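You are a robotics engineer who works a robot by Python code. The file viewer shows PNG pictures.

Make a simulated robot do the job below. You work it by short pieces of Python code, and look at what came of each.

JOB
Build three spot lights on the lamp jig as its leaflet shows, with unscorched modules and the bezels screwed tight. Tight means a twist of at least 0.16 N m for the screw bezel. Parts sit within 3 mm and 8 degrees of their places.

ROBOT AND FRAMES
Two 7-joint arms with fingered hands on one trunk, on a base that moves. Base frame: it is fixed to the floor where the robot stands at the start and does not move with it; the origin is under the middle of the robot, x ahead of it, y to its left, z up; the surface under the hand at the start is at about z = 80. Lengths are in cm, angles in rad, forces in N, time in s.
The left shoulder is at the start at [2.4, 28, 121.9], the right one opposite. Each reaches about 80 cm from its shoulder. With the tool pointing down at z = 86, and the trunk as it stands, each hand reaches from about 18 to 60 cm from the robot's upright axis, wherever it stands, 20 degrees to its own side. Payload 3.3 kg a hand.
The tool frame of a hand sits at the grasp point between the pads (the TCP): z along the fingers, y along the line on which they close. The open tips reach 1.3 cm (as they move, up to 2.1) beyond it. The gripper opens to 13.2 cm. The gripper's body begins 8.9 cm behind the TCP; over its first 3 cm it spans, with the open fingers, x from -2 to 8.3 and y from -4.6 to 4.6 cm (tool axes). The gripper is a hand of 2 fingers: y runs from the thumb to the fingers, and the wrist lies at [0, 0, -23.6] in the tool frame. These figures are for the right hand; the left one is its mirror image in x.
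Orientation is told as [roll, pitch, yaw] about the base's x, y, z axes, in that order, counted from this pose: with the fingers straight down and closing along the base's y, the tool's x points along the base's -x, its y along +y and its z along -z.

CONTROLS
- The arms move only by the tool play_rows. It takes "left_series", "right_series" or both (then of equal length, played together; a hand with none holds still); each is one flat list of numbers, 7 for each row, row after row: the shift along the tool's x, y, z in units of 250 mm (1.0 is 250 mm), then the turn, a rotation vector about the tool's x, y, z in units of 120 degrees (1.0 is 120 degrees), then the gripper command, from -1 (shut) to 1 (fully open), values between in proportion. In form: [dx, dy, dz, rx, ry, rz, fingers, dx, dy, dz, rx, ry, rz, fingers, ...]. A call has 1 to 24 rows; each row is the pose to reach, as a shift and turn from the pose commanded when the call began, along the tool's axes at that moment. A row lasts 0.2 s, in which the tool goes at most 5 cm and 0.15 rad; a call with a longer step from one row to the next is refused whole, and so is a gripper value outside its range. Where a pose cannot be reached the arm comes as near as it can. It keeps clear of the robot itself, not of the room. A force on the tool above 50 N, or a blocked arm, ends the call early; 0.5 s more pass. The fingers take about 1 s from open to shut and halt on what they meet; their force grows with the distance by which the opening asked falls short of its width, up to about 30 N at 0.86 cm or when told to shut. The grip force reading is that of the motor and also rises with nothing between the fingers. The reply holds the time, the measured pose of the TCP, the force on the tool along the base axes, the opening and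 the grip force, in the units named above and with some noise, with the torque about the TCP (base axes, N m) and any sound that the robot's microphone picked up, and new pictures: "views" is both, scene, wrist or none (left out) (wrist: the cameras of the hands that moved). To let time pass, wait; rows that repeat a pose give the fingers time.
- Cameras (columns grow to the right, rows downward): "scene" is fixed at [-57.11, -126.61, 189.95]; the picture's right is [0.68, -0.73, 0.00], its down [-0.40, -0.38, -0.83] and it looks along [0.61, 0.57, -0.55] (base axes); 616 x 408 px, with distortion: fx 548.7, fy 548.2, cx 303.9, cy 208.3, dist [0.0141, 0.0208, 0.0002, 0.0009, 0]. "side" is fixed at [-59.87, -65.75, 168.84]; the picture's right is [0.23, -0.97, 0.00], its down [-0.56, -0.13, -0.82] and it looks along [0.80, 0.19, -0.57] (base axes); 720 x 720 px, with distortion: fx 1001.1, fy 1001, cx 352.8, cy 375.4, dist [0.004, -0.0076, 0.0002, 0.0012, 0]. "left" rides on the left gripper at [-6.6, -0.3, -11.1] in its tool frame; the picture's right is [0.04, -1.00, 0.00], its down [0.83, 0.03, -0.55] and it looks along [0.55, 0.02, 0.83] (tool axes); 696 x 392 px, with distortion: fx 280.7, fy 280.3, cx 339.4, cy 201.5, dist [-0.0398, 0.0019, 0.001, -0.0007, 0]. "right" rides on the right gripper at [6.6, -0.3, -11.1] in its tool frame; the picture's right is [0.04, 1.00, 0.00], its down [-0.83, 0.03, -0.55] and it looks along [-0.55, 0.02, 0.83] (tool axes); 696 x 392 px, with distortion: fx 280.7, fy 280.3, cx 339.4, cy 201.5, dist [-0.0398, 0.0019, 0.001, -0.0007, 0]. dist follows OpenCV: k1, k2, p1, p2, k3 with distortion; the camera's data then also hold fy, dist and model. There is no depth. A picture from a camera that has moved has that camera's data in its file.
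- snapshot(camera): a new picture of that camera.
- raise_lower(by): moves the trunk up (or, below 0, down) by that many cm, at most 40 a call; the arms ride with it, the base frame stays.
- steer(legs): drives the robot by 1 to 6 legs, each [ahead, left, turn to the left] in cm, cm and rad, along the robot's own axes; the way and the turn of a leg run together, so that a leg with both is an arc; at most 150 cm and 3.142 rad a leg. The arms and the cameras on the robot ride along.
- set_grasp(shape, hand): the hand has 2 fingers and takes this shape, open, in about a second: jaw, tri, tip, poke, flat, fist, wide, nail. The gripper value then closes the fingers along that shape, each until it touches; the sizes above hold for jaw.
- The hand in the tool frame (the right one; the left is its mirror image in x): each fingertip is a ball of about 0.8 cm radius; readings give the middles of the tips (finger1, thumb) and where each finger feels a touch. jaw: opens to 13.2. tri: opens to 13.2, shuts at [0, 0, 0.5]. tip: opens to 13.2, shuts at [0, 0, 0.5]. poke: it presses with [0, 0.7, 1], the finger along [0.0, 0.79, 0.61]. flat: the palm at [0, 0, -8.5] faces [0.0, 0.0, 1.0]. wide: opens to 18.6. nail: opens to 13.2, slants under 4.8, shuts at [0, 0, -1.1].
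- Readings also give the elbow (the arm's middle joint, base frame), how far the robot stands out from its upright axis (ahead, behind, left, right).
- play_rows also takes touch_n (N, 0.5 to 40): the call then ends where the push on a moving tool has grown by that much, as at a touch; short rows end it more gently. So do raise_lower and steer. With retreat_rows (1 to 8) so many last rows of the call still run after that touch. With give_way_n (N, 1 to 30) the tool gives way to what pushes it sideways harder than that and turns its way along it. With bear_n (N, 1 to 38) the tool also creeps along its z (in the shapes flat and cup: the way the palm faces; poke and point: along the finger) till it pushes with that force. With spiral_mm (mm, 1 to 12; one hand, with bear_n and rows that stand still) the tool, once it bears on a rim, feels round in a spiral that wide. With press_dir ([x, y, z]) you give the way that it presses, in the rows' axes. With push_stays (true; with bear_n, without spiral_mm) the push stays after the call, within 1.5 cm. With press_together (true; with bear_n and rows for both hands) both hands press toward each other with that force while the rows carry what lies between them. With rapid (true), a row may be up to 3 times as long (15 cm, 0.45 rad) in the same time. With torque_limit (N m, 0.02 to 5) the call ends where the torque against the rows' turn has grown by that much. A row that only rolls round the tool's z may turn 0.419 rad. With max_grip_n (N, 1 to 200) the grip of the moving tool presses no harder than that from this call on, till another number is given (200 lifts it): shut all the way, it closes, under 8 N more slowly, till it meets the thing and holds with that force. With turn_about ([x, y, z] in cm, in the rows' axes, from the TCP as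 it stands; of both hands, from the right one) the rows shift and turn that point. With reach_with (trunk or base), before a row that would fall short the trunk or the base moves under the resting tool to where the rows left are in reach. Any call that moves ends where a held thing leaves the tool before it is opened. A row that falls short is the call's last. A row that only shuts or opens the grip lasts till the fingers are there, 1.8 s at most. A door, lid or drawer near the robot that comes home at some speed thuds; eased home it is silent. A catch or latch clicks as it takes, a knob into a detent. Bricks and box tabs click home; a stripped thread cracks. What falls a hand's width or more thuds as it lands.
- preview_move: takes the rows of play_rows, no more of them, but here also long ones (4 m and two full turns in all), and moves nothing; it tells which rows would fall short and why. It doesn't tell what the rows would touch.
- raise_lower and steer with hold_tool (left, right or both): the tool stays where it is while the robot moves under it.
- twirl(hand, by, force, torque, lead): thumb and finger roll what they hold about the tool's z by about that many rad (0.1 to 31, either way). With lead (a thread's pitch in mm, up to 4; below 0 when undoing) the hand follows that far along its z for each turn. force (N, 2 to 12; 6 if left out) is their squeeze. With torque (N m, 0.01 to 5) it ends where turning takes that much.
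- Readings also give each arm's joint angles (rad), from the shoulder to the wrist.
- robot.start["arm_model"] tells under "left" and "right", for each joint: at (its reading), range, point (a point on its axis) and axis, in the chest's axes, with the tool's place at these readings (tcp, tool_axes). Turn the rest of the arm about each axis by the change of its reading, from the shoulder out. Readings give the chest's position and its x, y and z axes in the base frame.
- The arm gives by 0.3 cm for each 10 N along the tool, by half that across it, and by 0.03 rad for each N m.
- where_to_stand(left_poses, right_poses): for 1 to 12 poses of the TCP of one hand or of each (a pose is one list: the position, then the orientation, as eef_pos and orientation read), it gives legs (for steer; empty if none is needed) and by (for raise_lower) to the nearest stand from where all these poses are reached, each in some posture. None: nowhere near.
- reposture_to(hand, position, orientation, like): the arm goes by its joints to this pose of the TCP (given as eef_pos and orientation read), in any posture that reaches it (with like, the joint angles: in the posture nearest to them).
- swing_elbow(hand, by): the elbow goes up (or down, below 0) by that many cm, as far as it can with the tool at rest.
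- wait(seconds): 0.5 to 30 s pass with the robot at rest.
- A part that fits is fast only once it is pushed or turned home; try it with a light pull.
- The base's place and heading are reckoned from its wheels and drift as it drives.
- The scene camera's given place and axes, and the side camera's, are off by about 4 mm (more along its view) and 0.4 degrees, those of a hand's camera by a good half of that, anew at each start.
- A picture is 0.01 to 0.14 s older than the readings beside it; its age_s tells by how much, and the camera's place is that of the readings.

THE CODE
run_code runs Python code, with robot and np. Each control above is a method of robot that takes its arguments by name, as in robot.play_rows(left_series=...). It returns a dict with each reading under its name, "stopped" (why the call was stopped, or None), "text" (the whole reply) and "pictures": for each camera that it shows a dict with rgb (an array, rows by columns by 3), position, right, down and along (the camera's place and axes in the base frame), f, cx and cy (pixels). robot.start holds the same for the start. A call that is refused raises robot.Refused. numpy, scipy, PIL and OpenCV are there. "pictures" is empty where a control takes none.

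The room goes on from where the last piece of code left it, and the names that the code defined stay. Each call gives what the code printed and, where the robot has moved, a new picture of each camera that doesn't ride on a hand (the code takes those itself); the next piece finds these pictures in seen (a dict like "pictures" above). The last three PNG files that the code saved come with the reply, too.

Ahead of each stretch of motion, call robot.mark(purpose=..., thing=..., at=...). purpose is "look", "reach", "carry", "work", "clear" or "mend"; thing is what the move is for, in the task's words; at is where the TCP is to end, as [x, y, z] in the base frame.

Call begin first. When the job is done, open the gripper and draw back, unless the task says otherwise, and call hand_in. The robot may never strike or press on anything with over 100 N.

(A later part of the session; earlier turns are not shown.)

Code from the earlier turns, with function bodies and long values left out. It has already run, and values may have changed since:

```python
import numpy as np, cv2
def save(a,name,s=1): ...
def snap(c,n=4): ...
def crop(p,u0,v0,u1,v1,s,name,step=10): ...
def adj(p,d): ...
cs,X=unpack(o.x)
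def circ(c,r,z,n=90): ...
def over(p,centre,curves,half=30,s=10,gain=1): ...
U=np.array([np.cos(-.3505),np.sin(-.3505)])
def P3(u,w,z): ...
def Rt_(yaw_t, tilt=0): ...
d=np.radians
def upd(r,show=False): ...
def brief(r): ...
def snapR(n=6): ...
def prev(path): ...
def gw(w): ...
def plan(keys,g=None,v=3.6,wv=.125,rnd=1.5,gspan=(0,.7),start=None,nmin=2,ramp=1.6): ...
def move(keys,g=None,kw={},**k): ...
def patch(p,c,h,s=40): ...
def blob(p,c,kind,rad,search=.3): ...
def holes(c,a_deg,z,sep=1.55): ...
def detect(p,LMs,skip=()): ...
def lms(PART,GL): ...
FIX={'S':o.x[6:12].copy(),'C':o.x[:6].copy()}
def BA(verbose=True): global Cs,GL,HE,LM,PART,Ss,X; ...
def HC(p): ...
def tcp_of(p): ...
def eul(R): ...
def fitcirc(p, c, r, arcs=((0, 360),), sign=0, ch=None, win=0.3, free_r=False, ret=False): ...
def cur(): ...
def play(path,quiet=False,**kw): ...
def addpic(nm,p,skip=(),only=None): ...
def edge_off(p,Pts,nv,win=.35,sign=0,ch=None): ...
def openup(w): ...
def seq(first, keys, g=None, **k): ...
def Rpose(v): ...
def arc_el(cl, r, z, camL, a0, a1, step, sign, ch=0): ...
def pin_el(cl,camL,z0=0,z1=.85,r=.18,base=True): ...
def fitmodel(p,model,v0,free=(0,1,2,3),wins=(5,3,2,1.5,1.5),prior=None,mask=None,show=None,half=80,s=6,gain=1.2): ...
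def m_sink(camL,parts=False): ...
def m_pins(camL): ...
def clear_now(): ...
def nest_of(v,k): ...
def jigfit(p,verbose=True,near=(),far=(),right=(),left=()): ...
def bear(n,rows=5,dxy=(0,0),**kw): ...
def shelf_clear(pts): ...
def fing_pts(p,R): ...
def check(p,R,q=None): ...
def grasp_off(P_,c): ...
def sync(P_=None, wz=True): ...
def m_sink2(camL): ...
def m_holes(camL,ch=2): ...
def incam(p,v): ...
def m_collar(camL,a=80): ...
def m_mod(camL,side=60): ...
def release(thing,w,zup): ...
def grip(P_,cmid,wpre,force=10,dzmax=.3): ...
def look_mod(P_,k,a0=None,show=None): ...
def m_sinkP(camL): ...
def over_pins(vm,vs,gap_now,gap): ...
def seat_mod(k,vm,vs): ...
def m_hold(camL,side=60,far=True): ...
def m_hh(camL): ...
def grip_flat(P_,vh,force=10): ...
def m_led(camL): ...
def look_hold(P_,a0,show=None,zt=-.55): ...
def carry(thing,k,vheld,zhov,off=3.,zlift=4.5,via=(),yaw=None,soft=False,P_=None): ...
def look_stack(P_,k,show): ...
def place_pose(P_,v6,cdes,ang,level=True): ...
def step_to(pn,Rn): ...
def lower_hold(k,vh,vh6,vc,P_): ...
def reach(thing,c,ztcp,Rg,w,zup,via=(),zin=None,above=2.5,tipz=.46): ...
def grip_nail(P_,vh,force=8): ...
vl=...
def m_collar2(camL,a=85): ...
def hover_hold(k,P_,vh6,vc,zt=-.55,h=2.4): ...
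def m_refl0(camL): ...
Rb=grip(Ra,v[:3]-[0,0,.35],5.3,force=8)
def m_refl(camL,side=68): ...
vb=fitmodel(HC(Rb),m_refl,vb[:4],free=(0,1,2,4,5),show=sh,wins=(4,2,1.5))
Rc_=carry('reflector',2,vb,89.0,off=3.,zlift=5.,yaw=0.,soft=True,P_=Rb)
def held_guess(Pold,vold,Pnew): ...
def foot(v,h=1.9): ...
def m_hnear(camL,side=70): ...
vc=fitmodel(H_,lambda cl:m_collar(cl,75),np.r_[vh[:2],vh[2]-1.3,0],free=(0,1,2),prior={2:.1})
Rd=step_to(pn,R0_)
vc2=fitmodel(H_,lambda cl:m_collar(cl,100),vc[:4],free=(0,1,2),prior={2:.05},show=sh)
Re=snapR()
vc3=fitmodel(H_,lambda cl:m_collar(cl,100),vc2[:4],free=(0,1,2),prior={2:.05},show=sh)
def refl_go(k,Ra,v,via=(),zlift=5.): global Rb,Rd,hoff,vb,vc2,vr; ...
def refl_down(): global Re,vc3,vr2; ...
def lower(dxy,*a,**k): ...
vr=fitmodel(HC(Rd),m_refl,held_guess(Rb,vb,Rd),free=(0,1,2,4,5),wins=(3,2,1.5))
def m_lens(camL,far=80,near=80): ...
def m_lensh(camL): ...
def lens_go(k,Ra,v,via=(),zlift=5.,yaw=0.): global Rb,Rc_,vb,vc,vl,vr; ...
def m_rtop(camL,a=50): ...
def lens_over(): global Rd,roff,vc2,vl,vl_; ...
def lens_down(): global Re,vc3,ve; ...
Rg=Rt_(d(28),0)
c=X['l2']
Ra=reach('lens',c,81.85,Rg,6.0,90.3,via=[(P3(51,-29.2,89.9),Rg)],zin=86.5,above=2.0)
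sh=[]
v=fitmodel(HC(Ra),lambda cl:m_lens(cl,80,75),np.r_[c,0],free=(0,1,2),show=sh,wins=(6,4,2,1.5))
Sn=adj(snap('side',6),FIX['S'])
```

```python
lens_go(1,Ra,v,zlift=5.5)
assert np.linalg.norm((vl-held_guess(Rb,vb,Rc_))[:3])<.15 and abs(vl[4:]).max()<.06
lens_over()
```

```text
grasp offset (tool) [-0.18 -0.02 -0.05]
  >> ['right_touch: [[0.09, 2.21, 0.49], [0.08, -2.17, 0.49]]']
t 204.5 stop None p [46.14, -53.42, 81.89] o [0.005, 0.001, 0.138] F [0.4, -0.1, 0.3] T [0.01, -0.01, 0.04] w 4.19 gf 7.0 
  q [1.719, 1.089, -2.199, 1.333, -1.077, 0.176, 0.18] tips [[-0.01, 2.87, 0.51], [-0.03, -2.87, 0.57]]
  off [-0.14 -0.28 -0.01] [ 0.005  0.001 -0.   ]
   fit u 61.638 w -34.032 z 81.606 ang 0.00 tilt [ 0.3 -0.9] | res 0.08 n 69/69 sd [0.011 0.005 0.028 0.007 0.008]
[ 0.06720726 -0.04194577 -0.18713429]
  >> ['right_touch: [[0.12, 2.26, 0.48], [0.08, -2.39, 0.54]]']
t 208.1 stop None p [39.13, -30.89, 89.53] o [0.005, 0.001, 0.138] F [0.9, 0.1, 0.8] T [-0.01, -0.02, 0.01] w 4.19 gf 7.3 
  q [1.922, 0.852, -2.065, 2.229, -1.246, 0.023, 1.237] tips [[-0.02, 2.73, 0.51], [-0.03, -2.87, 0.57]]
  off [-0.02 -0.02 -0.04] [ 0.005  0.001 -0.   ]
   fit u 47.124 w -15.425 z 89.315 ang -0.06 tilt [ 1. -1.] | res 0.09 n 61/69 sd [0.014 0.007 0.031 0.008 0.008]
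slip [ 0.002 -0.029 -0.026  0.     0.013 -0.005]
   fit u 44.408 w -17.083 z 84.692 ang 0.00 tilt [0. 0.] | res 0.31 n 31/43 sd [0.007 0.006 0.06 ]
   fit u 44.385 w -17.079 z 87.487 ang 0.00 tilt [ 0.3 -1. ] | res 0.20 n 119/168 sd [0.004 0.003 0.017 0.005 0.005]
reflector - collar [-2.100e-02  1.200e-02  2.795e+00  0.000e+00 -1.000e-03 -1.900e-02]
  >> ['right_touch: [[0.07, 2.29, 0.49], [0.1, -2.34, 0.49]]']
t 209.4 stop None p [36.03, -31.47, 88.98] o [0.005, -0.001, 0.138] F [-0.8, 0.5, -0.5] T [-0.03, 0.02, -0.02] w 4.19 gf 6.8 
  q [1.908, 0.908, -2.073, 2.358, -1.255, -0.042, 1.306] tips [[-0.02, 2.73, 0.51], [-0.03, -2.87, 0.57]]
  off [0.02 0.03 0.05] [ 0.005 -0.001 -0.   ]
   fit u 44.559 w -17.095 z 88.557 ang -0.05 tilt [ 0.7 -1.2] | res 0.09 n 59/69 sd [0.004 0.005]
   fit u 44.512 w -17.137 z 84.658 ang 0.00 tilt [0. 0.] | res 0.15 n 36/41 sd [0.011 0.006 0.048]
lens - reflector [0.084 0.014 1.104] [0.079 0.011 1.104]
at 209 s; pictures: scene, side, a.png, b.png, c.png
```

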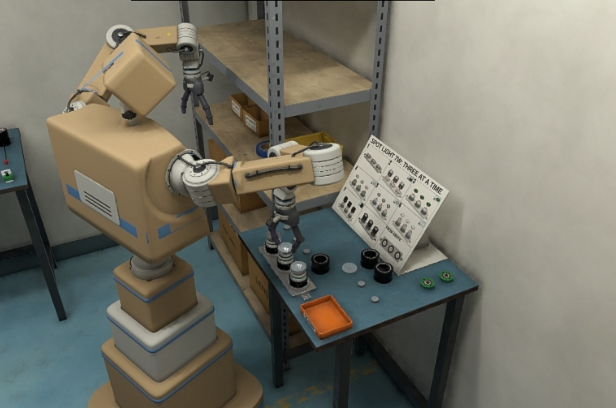

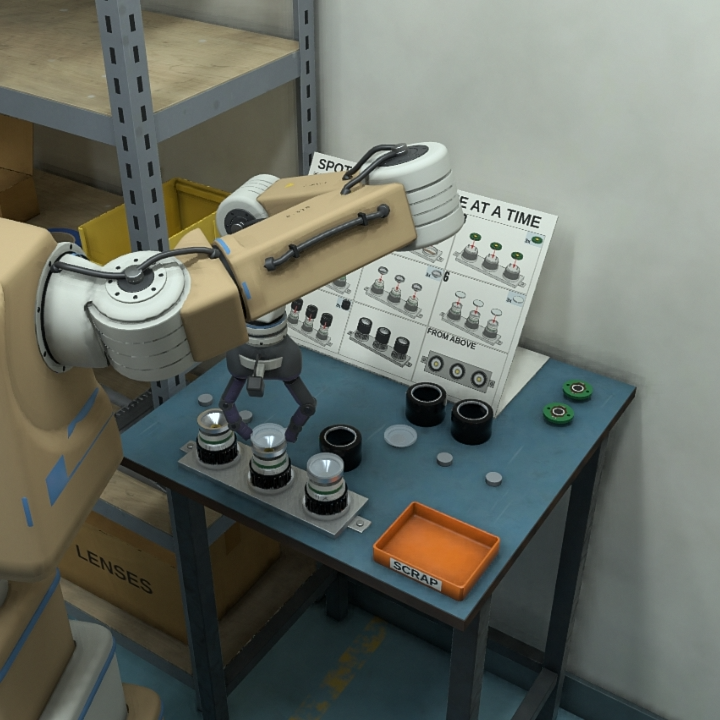

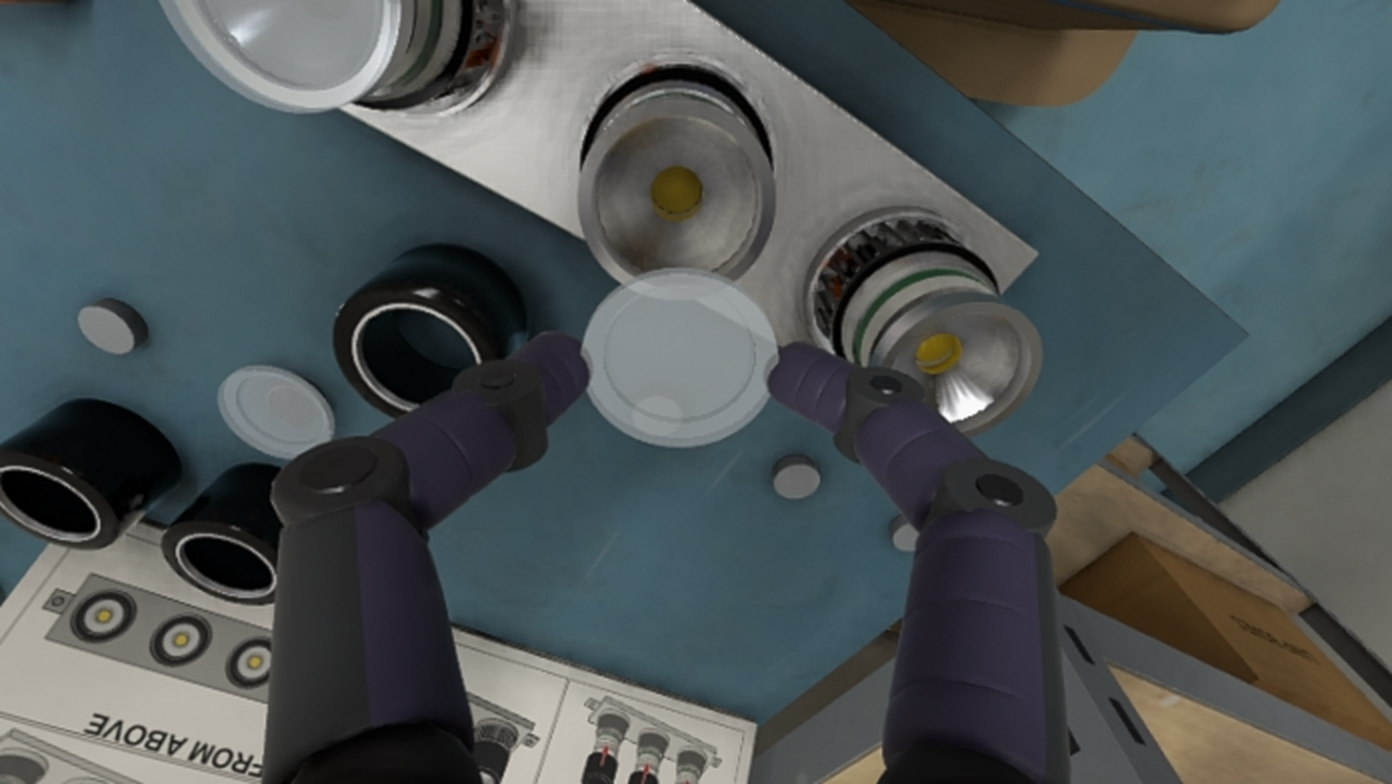

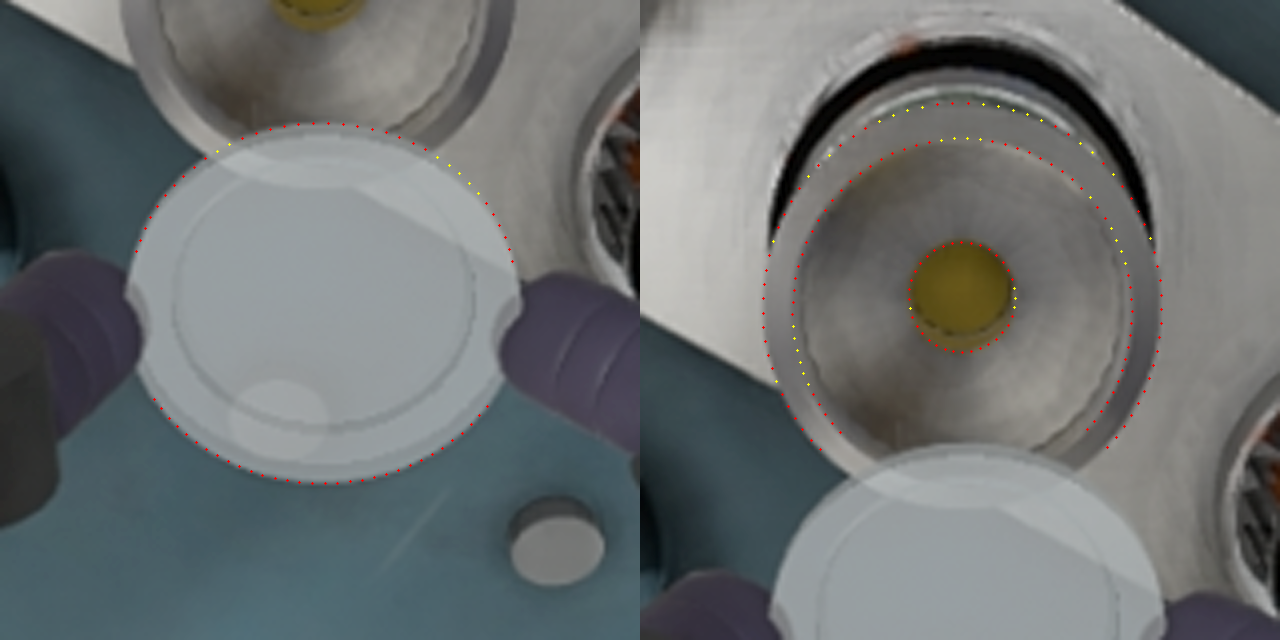

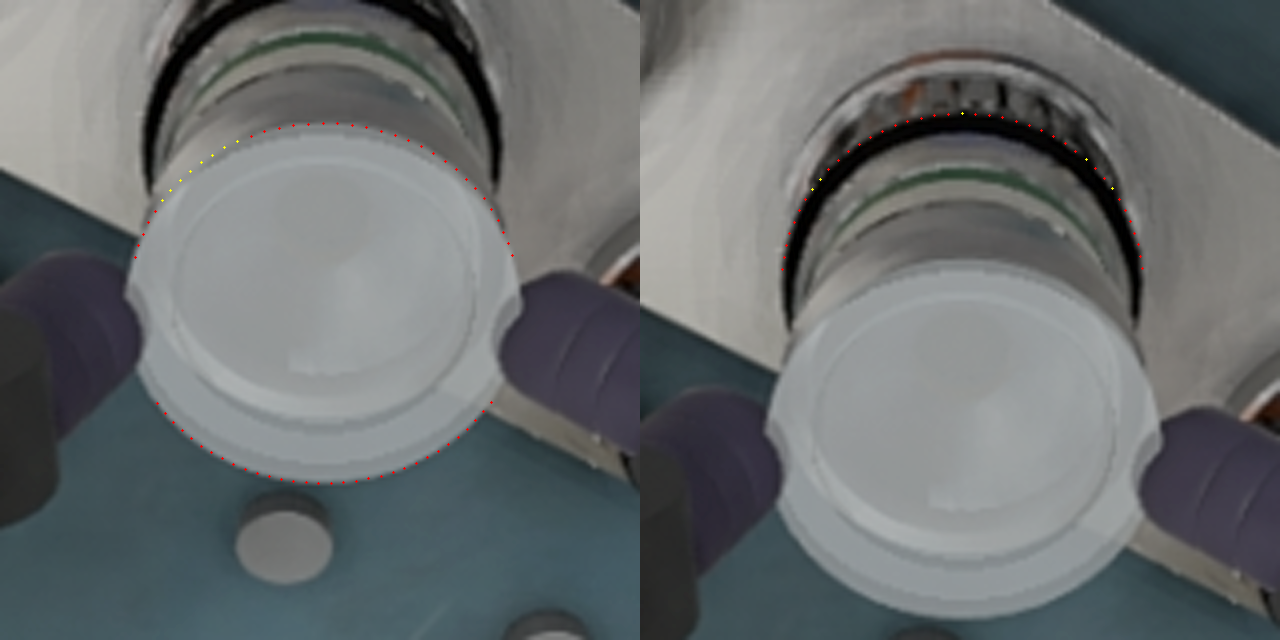

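```python
lens_down()
```

```text
>> ['right_touch: [[0.07, 2.34, 0.49], [0.07, -2.29, 0.49]]']
t 211.3 stop None p [35.96, -31.49, 87.98] o [0.005, 0.001, 0.138] F [0.1, 0.4, 0.8] T [0.03, 0.03, 0.0] w 4.17 gf 6.8 
  q [1.876, 0.904, -2.082, 2.346, -1.243, -0.072, 1.295] tips [[-0.02, 2.73, 0.51], [-0.03, -2.87, 0.57]]
  off [0.03 0.03 0.  ] [ 0.005  0.001 -0.   ]
   fit u 44.499 w -17.187 z 87.752 ang -0.01 tilt [ 0.8 -1.2] | res 0.10 n 62/69 sd [0.014 0.008 0.033 0.008 0.009]
   fit u 44.579 w -17.080 z 84.686 ang 0.00 tilt [0. 0.] | res 0.11 n 38/41 sd [0.011 0.006 0.044]
lens - reflector [-0.092 -0.085  0.271] [-0.086 -0.069  0.28 ]
at 211 s; pictures: scene, side, c.png
```

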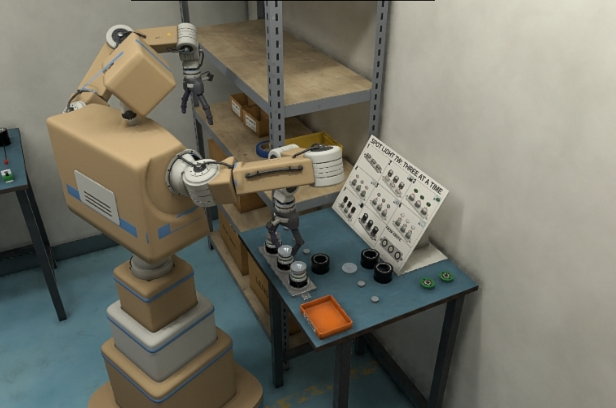

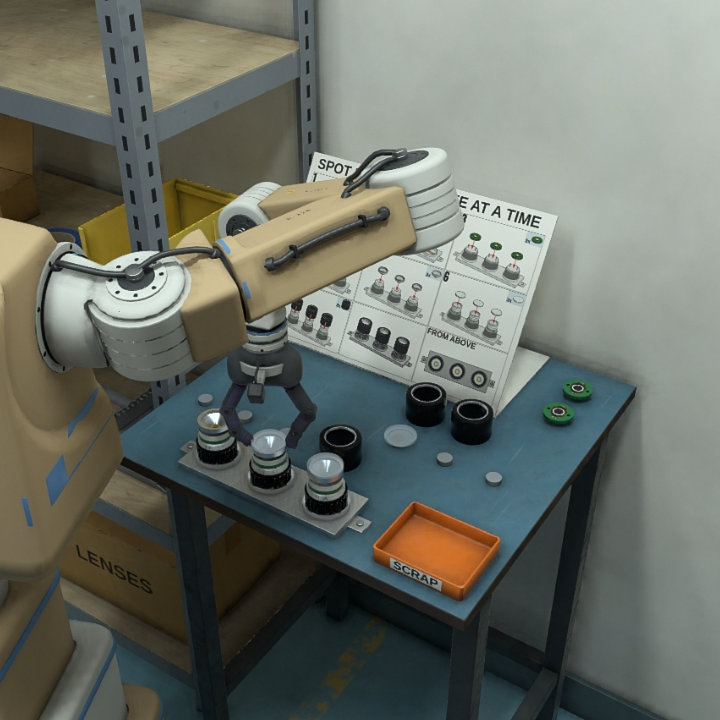

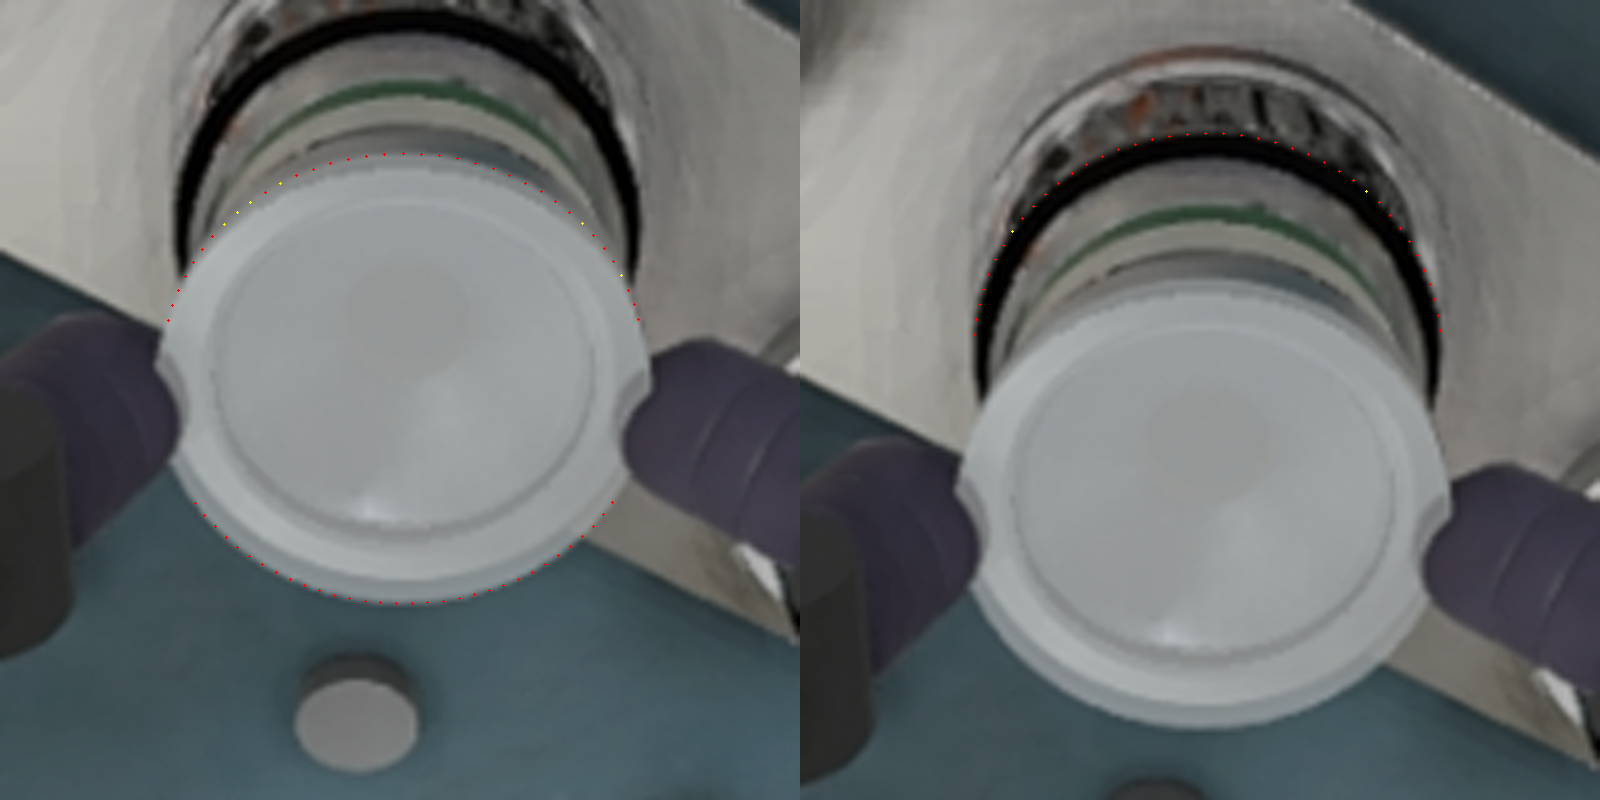

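```python
p0,R0_=cur(); pn=p0+[.07,.06,-.07]
robot.mark(purpose='clear',thing='lens',at=[float(pn[0]),float(pn[1]),90.3])
r=play([(pn,R0_,-1),(pn,R0_,-1),(pn,R0_,gw(6.0))]); P_=snapR(); sync(P_)
H_=HC(P_); sh=[]
v_=fitmodel(H_,lambda cl:m_lens(cl,80,75),ve,free=(0,1,2),show=sh,wins=(3,2,1.5),s=5); vc3=fitmodel(H_,lambda cl:m_collar(cl,100),vc2[:4],free=(0,1,2),prior={2:.05}); print((v_-vc3).round(3)); save(sh[0],'b.png')
Rg=Rt_(d(12),0); c=X['l1']
Ra=reach('lens',c,81.85,Rg,6.0,90.3,via=[(P3(52,-21.4,89.8),Rt_(d(21),0))],zin=87.,above=2.2)
sh=[]; v=fitmodel(HC(Ra),lambda cl:m_lens(cl,80,75),np.r_[c,0],free=(0,1,2),show=sh,wins=(6,4,2,1.5)); save(Ra['rgb'],'a.png',2); print(grasp_off(Ra,v[:3]-[0,0,.18]))
Sn=adj(snap('side',6),FIX['S']); crop(Sn,185,395,375,535,6,'c.png',0)
```

```text
>> ['right_mean force: [-0.14, -0.27, 0.87]']
t 212.7 stop None p [36.04, -31.51, 87.93] o [0.005, 0.001, 0.139] F [-0.1, 0.4, 0.5] T [-0.04, 0.0, -0.01] w 5.97 gf 0.0 
  q [1.871, 0.901, -2.082, 2.34, -1.239, -0.075, 1.293] tips [[0.01, 3.84, 0.46], [0.01, -3.88, 0.45]]
  off [ 0.04 -0.05  0.02] [0.005 0.001 0.001]
   fit u 44.473 w -17.075 z 87.673 ang -0.01 tilt [ 0.8 -1.2] | res 0.11 n 67/79 sd [0.008 0.005 0.013]
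   fit u 44.487 w -17.061 z 84.667 ang 0.00 tilt [0. 0.] | res 0.09 n 38/41 sd [0.01  0.006 0.044]
[-0.018 -0.009  3.006 -0.     0.006 -0.024]
t 215.7 stop None p [48.51, -46.43, 81.78] o [0.002, 0.004, -0.145] F [-0.4, 1.2, 0.4] T [-0.01, -0.04, -0.02] w 5.98 gf 0.0 
  q [1.686, 0.953, -2.152, 1.417, -1.077, 0.129, 0.674] tips [[0.01, 3.84, 0.46], [0.01, -3.88, 0.45]]
  off [-0.17 -0.01 -0.07] [ 0.002  0.004 -0.004]
clear 29.9
   fit u 61.625 w -26.793 z 81.495 ang 0.00 tilt [0. 0.] | res 0.10 n 79/79 sd [0.007 0.004 0.012]
[-0.29929745 -0.12325604 -0.05912329]
at 216 s; pictures: scene, side, b.png, a.png, c.png
```

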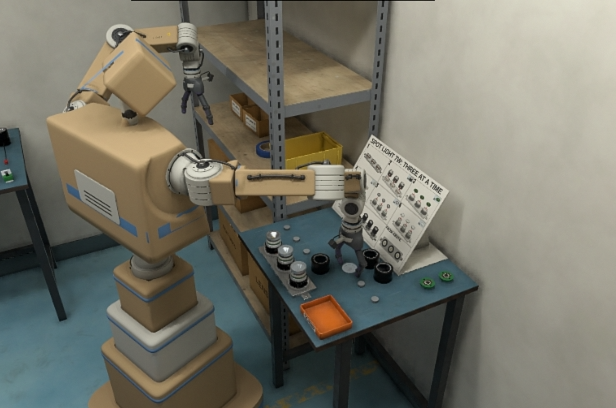

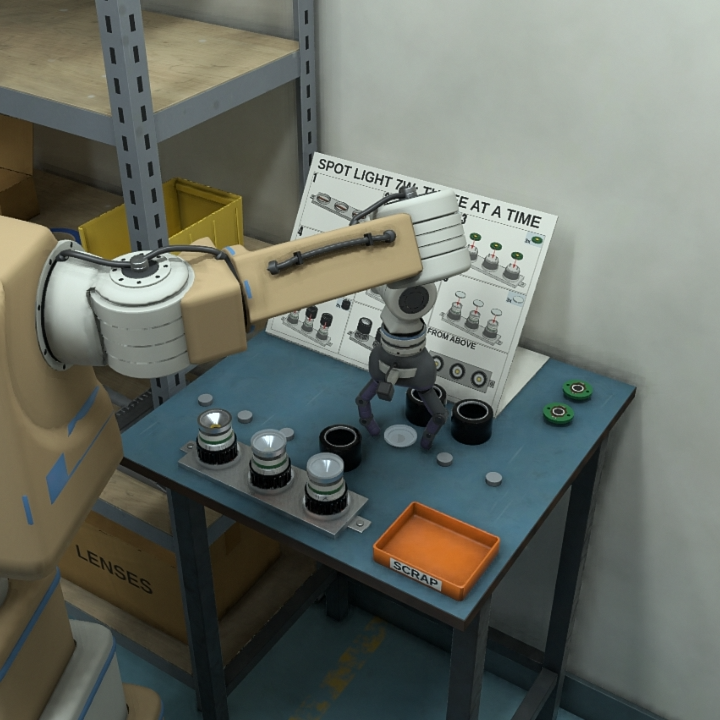

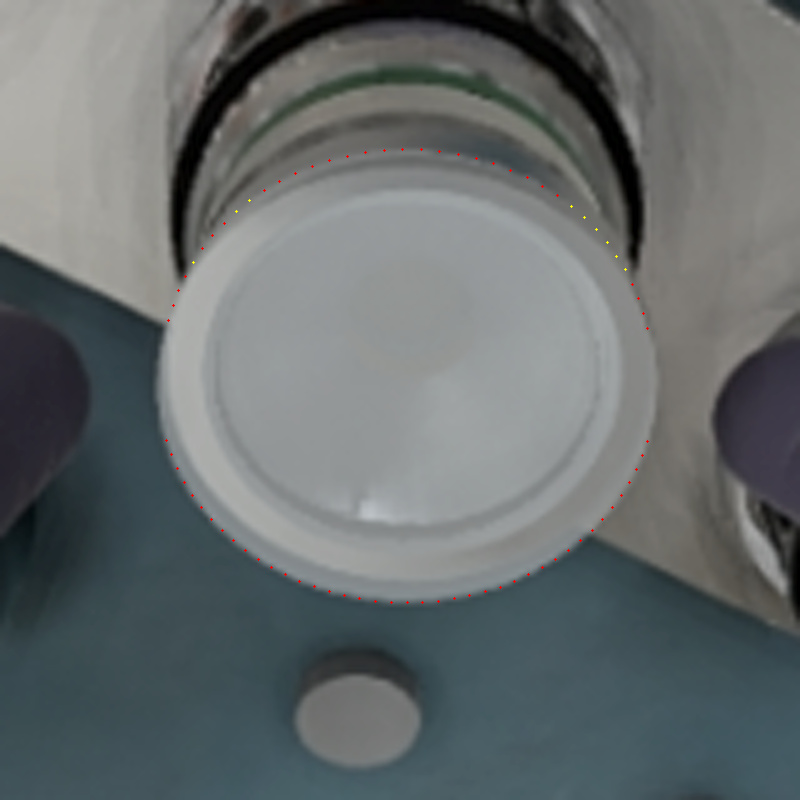

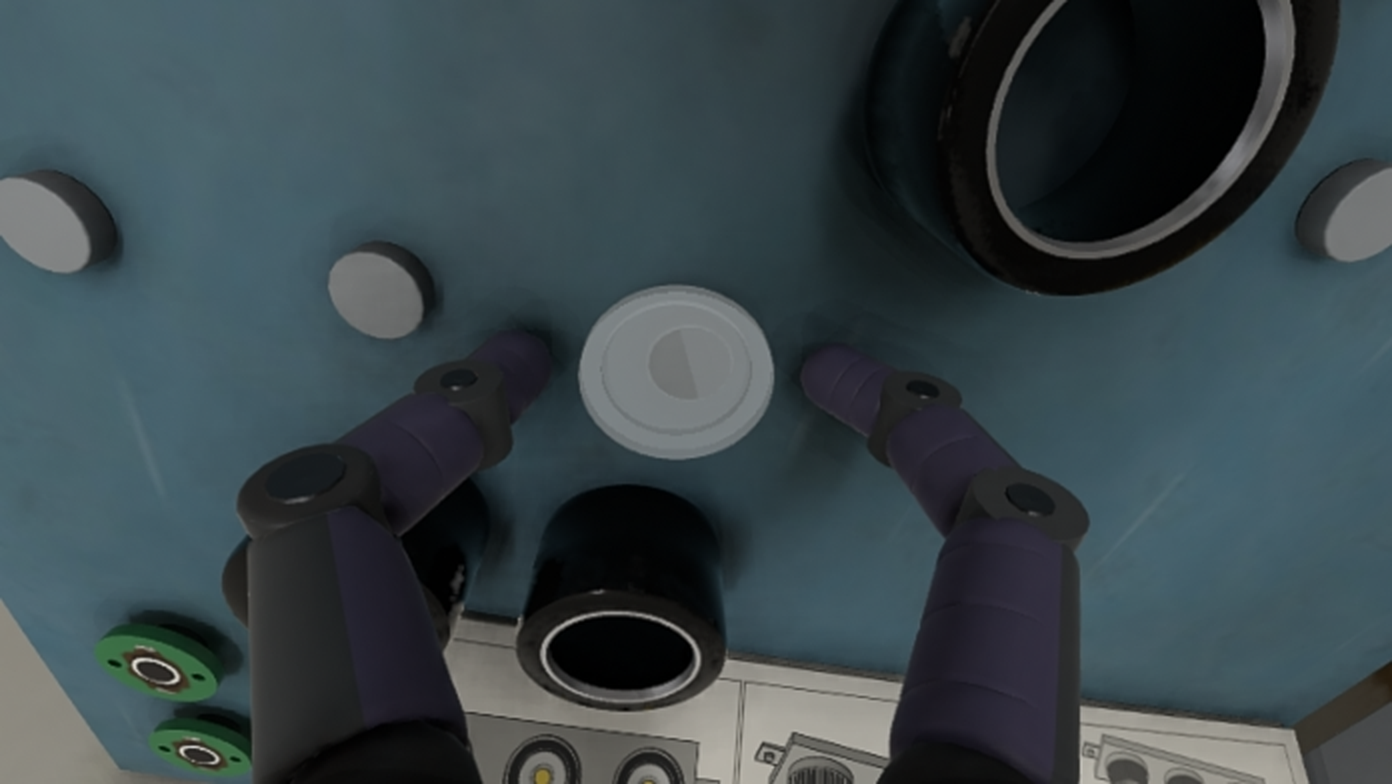

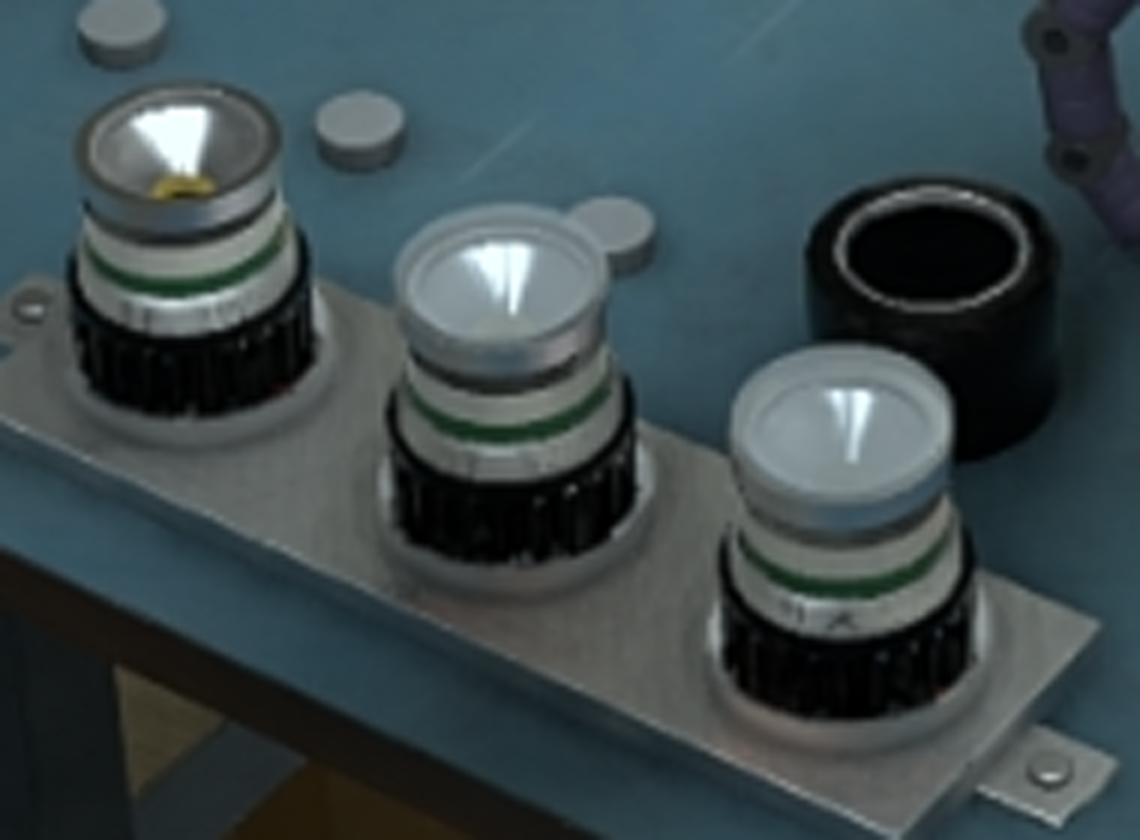

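```python
PB1=Ra; PB2=Rc_
lens_go(0,Ra,v,zlift=5.5)
assert np.linalg.norm((vl-held_guess(Rb,vb,Rc_))[:3])<.15 and abs(vl[4:]).max()<.06
lens_over()
```

```text
grasp offset (tool) [-0.3  -0.12 -0.08]
  >> ['right_touch: [[0.06, 2.32, 0.5], [-0.04, -2.31, 0.45]]']
t 217.0 stop None p [48.74, -46.5, 81.83] o [0.002, 0.004, -0.145] F [0.5, -0.3, -0.5] T [0.02, 0.0, -0.01] w 4.2 gf 6.8 
  q [1.686, 0.944, -2.152, 1.395, -1.079, 0.14, 0.663] tips [[0.09, 2.98, 0.51], [0.04, -2.92, 0.48]]
  off [-0.22  0.08 -0.1 ] [ 0.002  0.004 -0.004]
   fit u 61.736 w -26.893 z 81.382 ang 0.00 tilt [-0.3 -1.3] | res 0.08 n 69/69 sd [0.011 0.005 0.028 0.007 0.008]
[ 0.02856636 -0.05839667 -0.14659263]
  >> ['right_touch: [[-0.03, 2.33, 0.46], [0.05, -2.14, 0.55]]']
t 221.0 stop None p [42.66, -23.33, 89.64] o [0.002, 0.004, -0.145] F [0.2, -0.3, 0.1] T [-0.04, 0.0, 0.0] w 4.18 gf 7.3 
  q [1.829, 0.578, -1.953, 2.03, -1.258, 0.07, 1.62] tips [[0.09, 2.98, 0.51], [0.04, -2.92, 0.48]]
  off [ 0.31 -0.07  0.03] [ 0.002  0.004 -0.004]
   fit u 47.934 w -7.237 z 89.461 ang -0.03 tilt [ 0.1 -1.6] | res 0.09 n 66/69 sd [0.012 0.006 0.028 0.007 0.008]
slip [ 0.014  0.019 -0.018  0.     0.005 -0.006]
   fit u 44.525 w -7.992 z 84.691 ang 0.00 tilt [0. 0.] | res 0.30 n 29/43 sd [0.009 0.006 0.062]
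   fit u 44.531 w -8.013 z 87.462 ang 0.00 tilt [-0.9 -1.2] | res 0.21 n 102/168 sd [0.004 0.004 0.017 0.006 0.005]
reflector - collar [-1.000e-03 -2.300e-02  2.771e+00  0.000e+00 -2.200e-02 -1.400e-02]
  >> ['right_touch: [[0.05, 2.31, 0.5], [0.02, -2.25, 0.49]]']
t 222.3 stop None p [39.04, -23.07, 88.89] o [0.0, 0.004, -0.145] F [-0.5, 0.1, 0.5] T [0.01, -0.02, 0.01] w 4.18 gf 6.5 
  q [1.817, 0.576, -1.967, 2.187, -1.239, -0.002, 1.766] tips [[0.09, 2.98, 0.51], [0.04, -2.92, 0.48]]
  off [ 0.14 -0.26  0.08] [ 0.     0.004 -0.004]
   fit u 44.407 w -8.222 z 88.601 ang -0.18 tilt [-0.  -1.5] | res 0.10 n 55/69 sd [0.004 0.005]
   fit u 44.464 w -8.163 z 84.677 ang 0.00 tilt [0. 0.] | res 0.10 n 37/41 sd [0.011 0.006 0.047]
lens - reflector [-0.078 -0.025  1.153] [-0.072 -0.013  1.153]
at 222 s; pictures: scene, side, a.png, b.png, c.png
```

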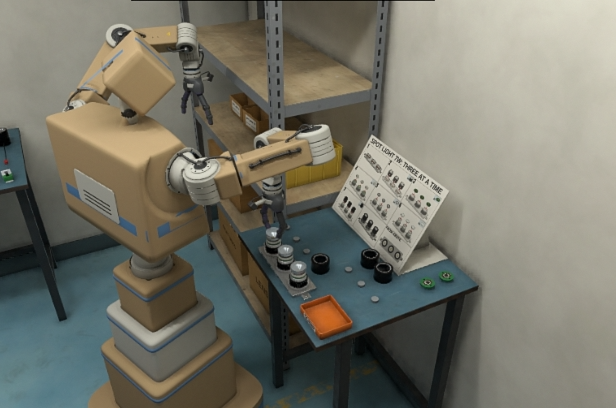

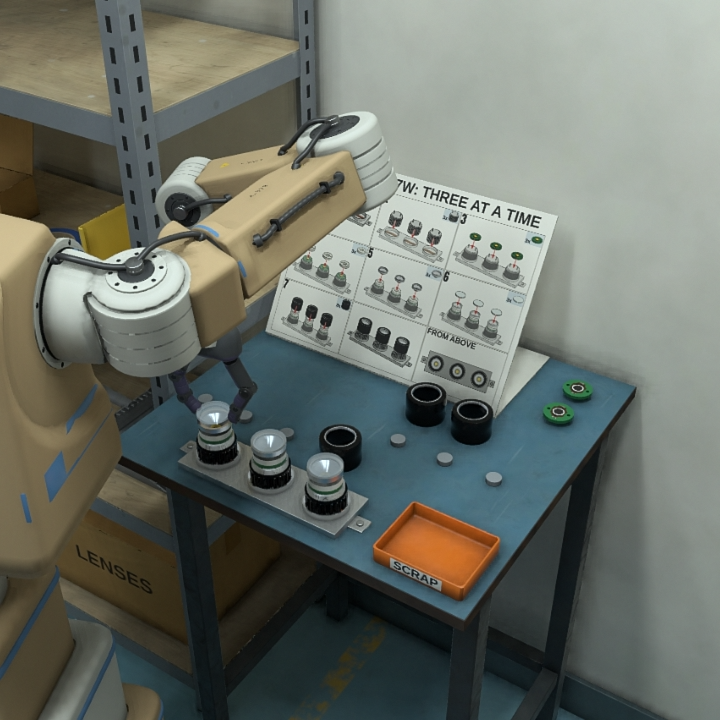

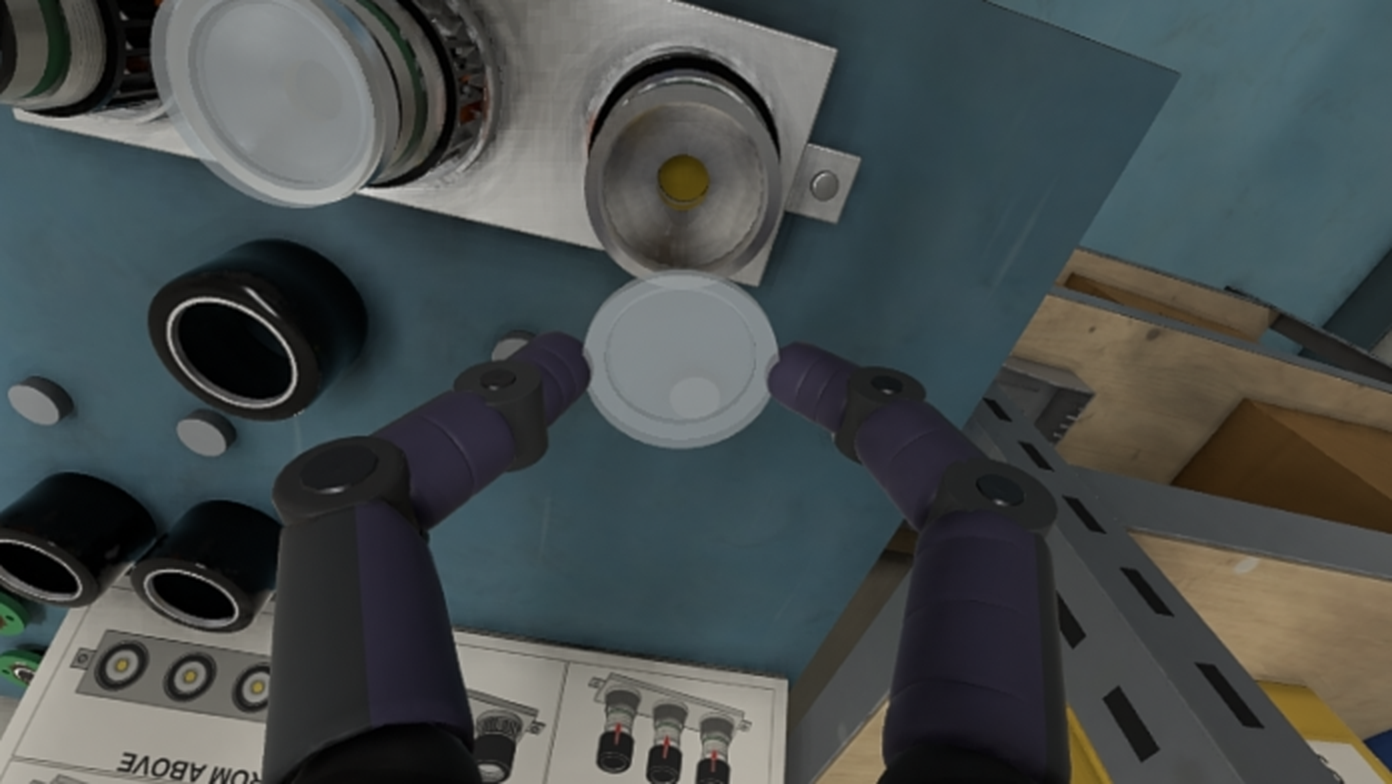

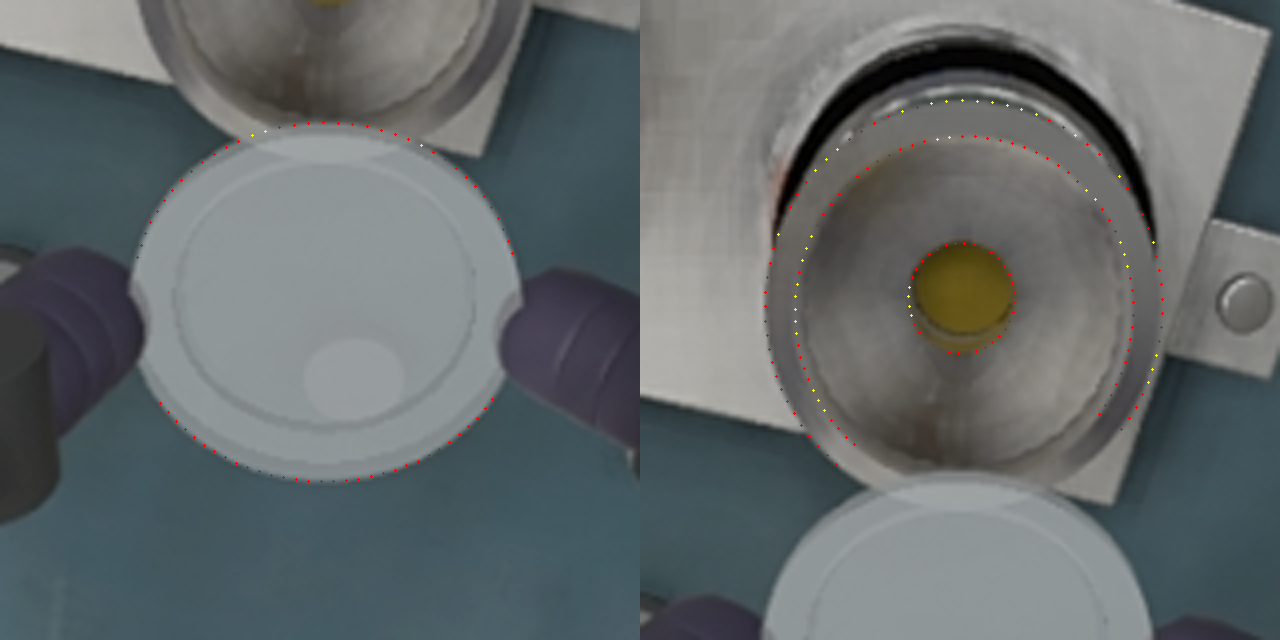

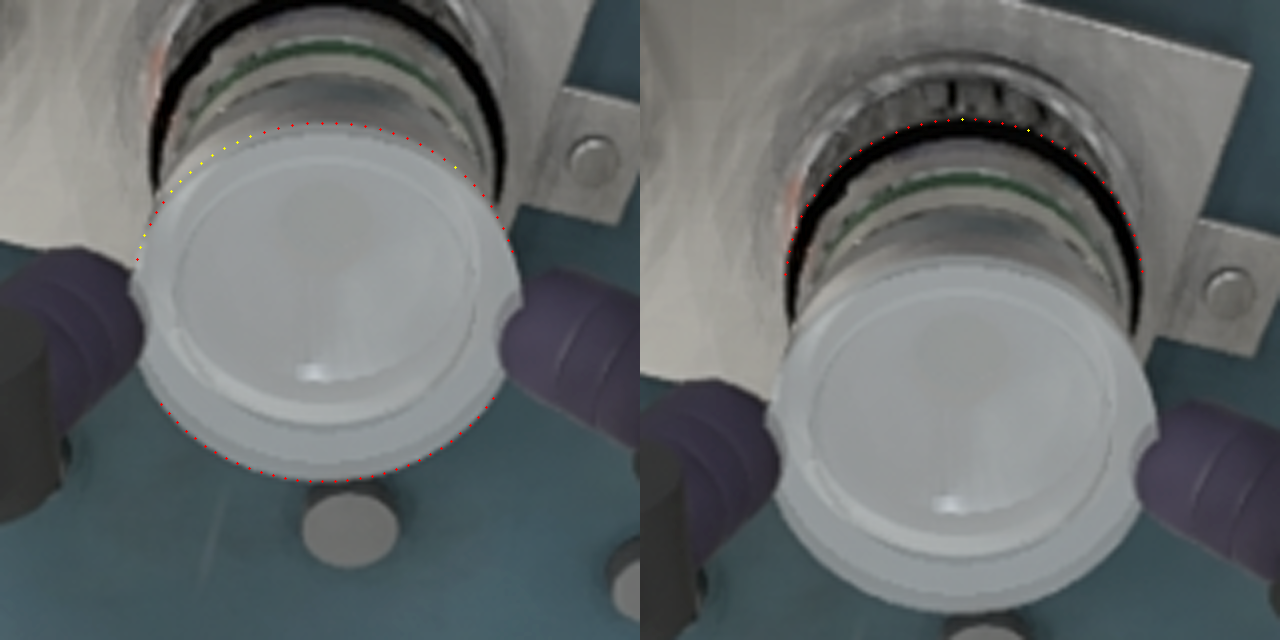

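```python
PB3=Rc_
lens_down()
ims=[]
for P_,hf,s_ in ((PB3,65,6),(PB2,65,6),(PB1,130,3)):
    H_=HC(P_); c=X['b1']+np.r_[.1*U[:2],0]
    ims.append(over(H_,c-[0,0,1.5],[circ(c,2.8,84.0),circ(c,2.1,84.0),circ(c,2.8,80.0)],hf,s_,2.2))
save(np.hstack(ims),'a.png')
```

```text
>> ['right_touch: [[-0.04, 2.29, 0.54], [0.05, -2.19, 0.52]]']
t 224.2 stop None p [39.08, -23.12, 87.98] o [0.002, 0.004, -0.145] F [0.2, -0.9, 2.4] T [-0.02, 0.01, -0.01] w 4.14 gf 7.2 
  q [1.789, 0.574, -1.977, 2.164, -1.23, -0.026, 1.745] tips [[0.01, 2.8, 0.56], [0.04, -2.92, 0.48]]
  off [ 0.1  -0.34  0.18] [ 0.002  0.004 -0.004]
   fit u 44.529 w -8.104 z 87.707 ang -0.06 tilt [ 0.6 -0.4] | res 0.10 n 61/69 sd [0.016 0.007 0.036 0.007 0.01 ]
   fit u 44.456 w -8.003 z 84.667 ang 0.00 tilt [0. 0.] | res 0.15 n 37/41 sd [0.01  0.006 0.045]
lens - reflector [ 0.035 -0.098  0.27 ] [ 0.045 -0.095  0.244]
at 224 s; pictures: scene, side, c.png
```

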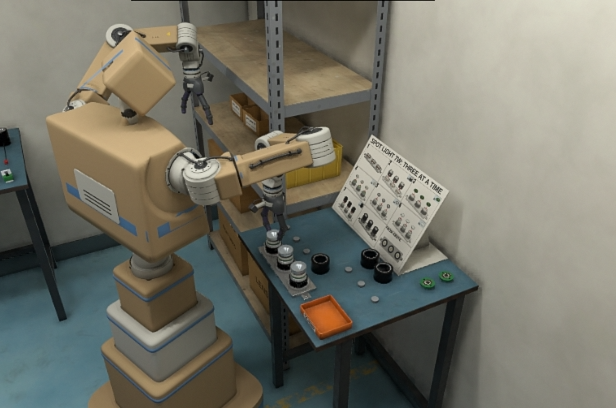

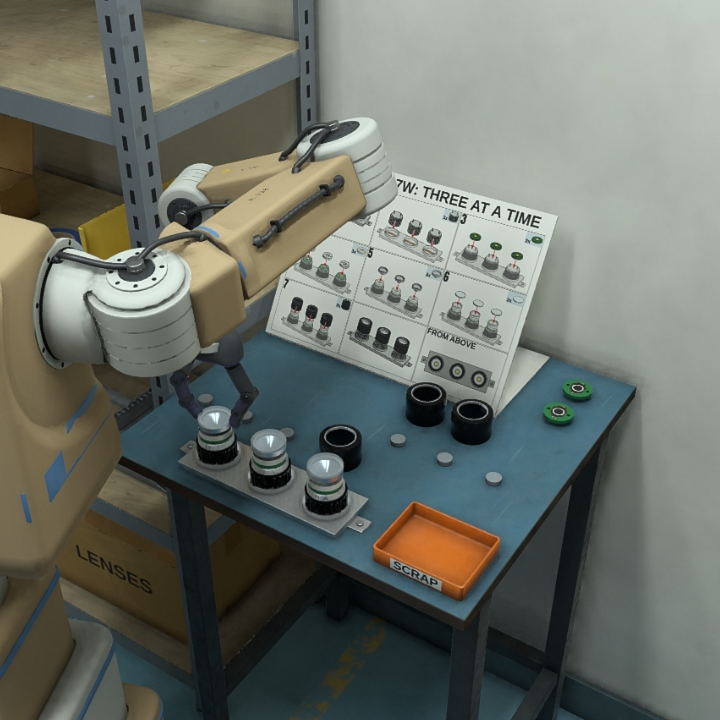

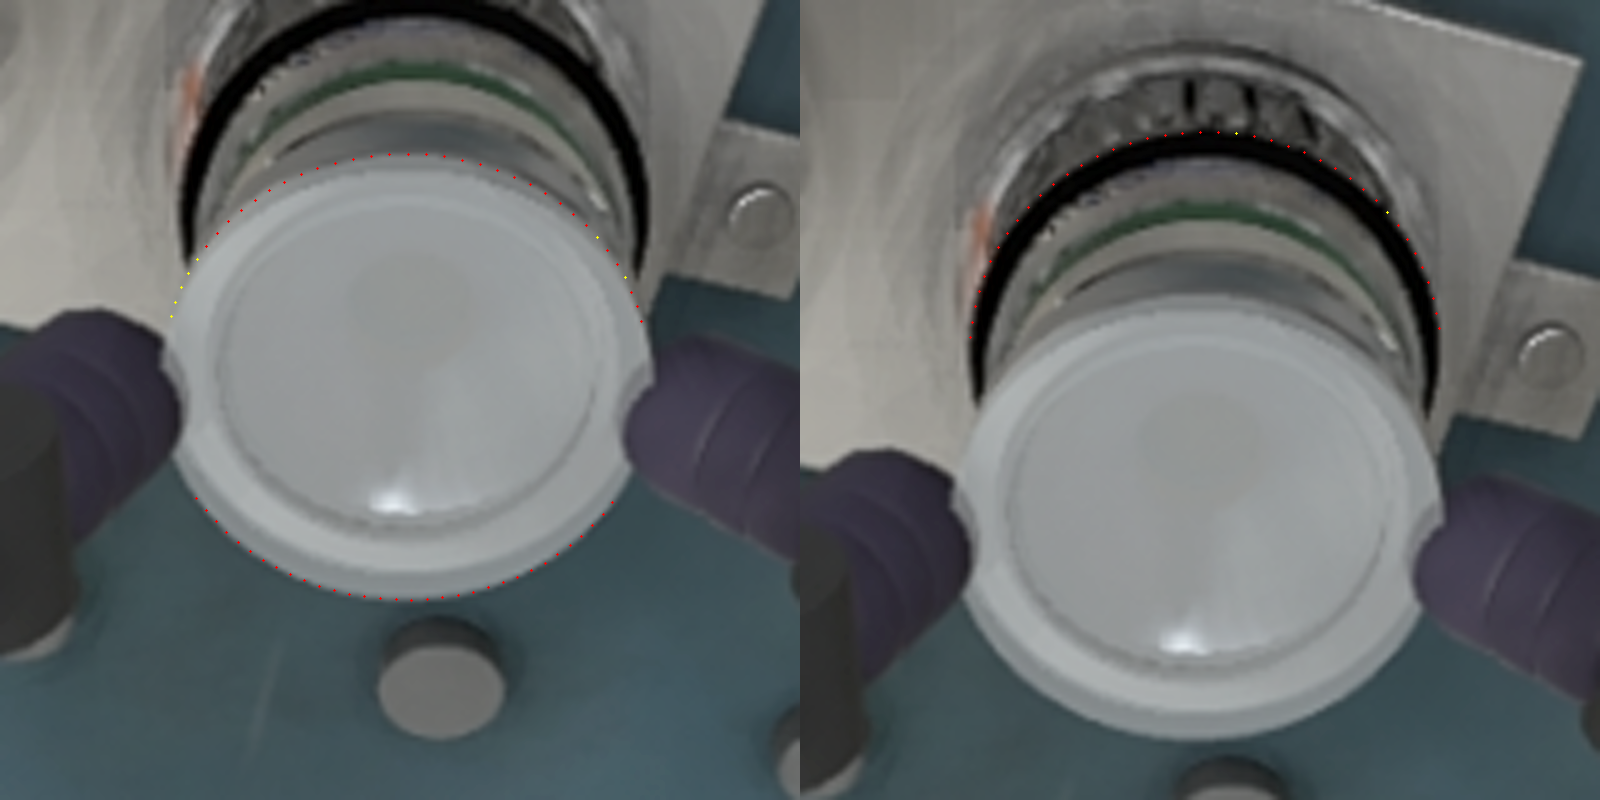

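```python
print([i.shape for i in ims])
save(np.hstack(ims),'bez.png')
```

```text
[(780, 780, 3), (780, 780, 3), (780, 780, 3)]
at 224 s; pictures: none, as the robot has not moved
```

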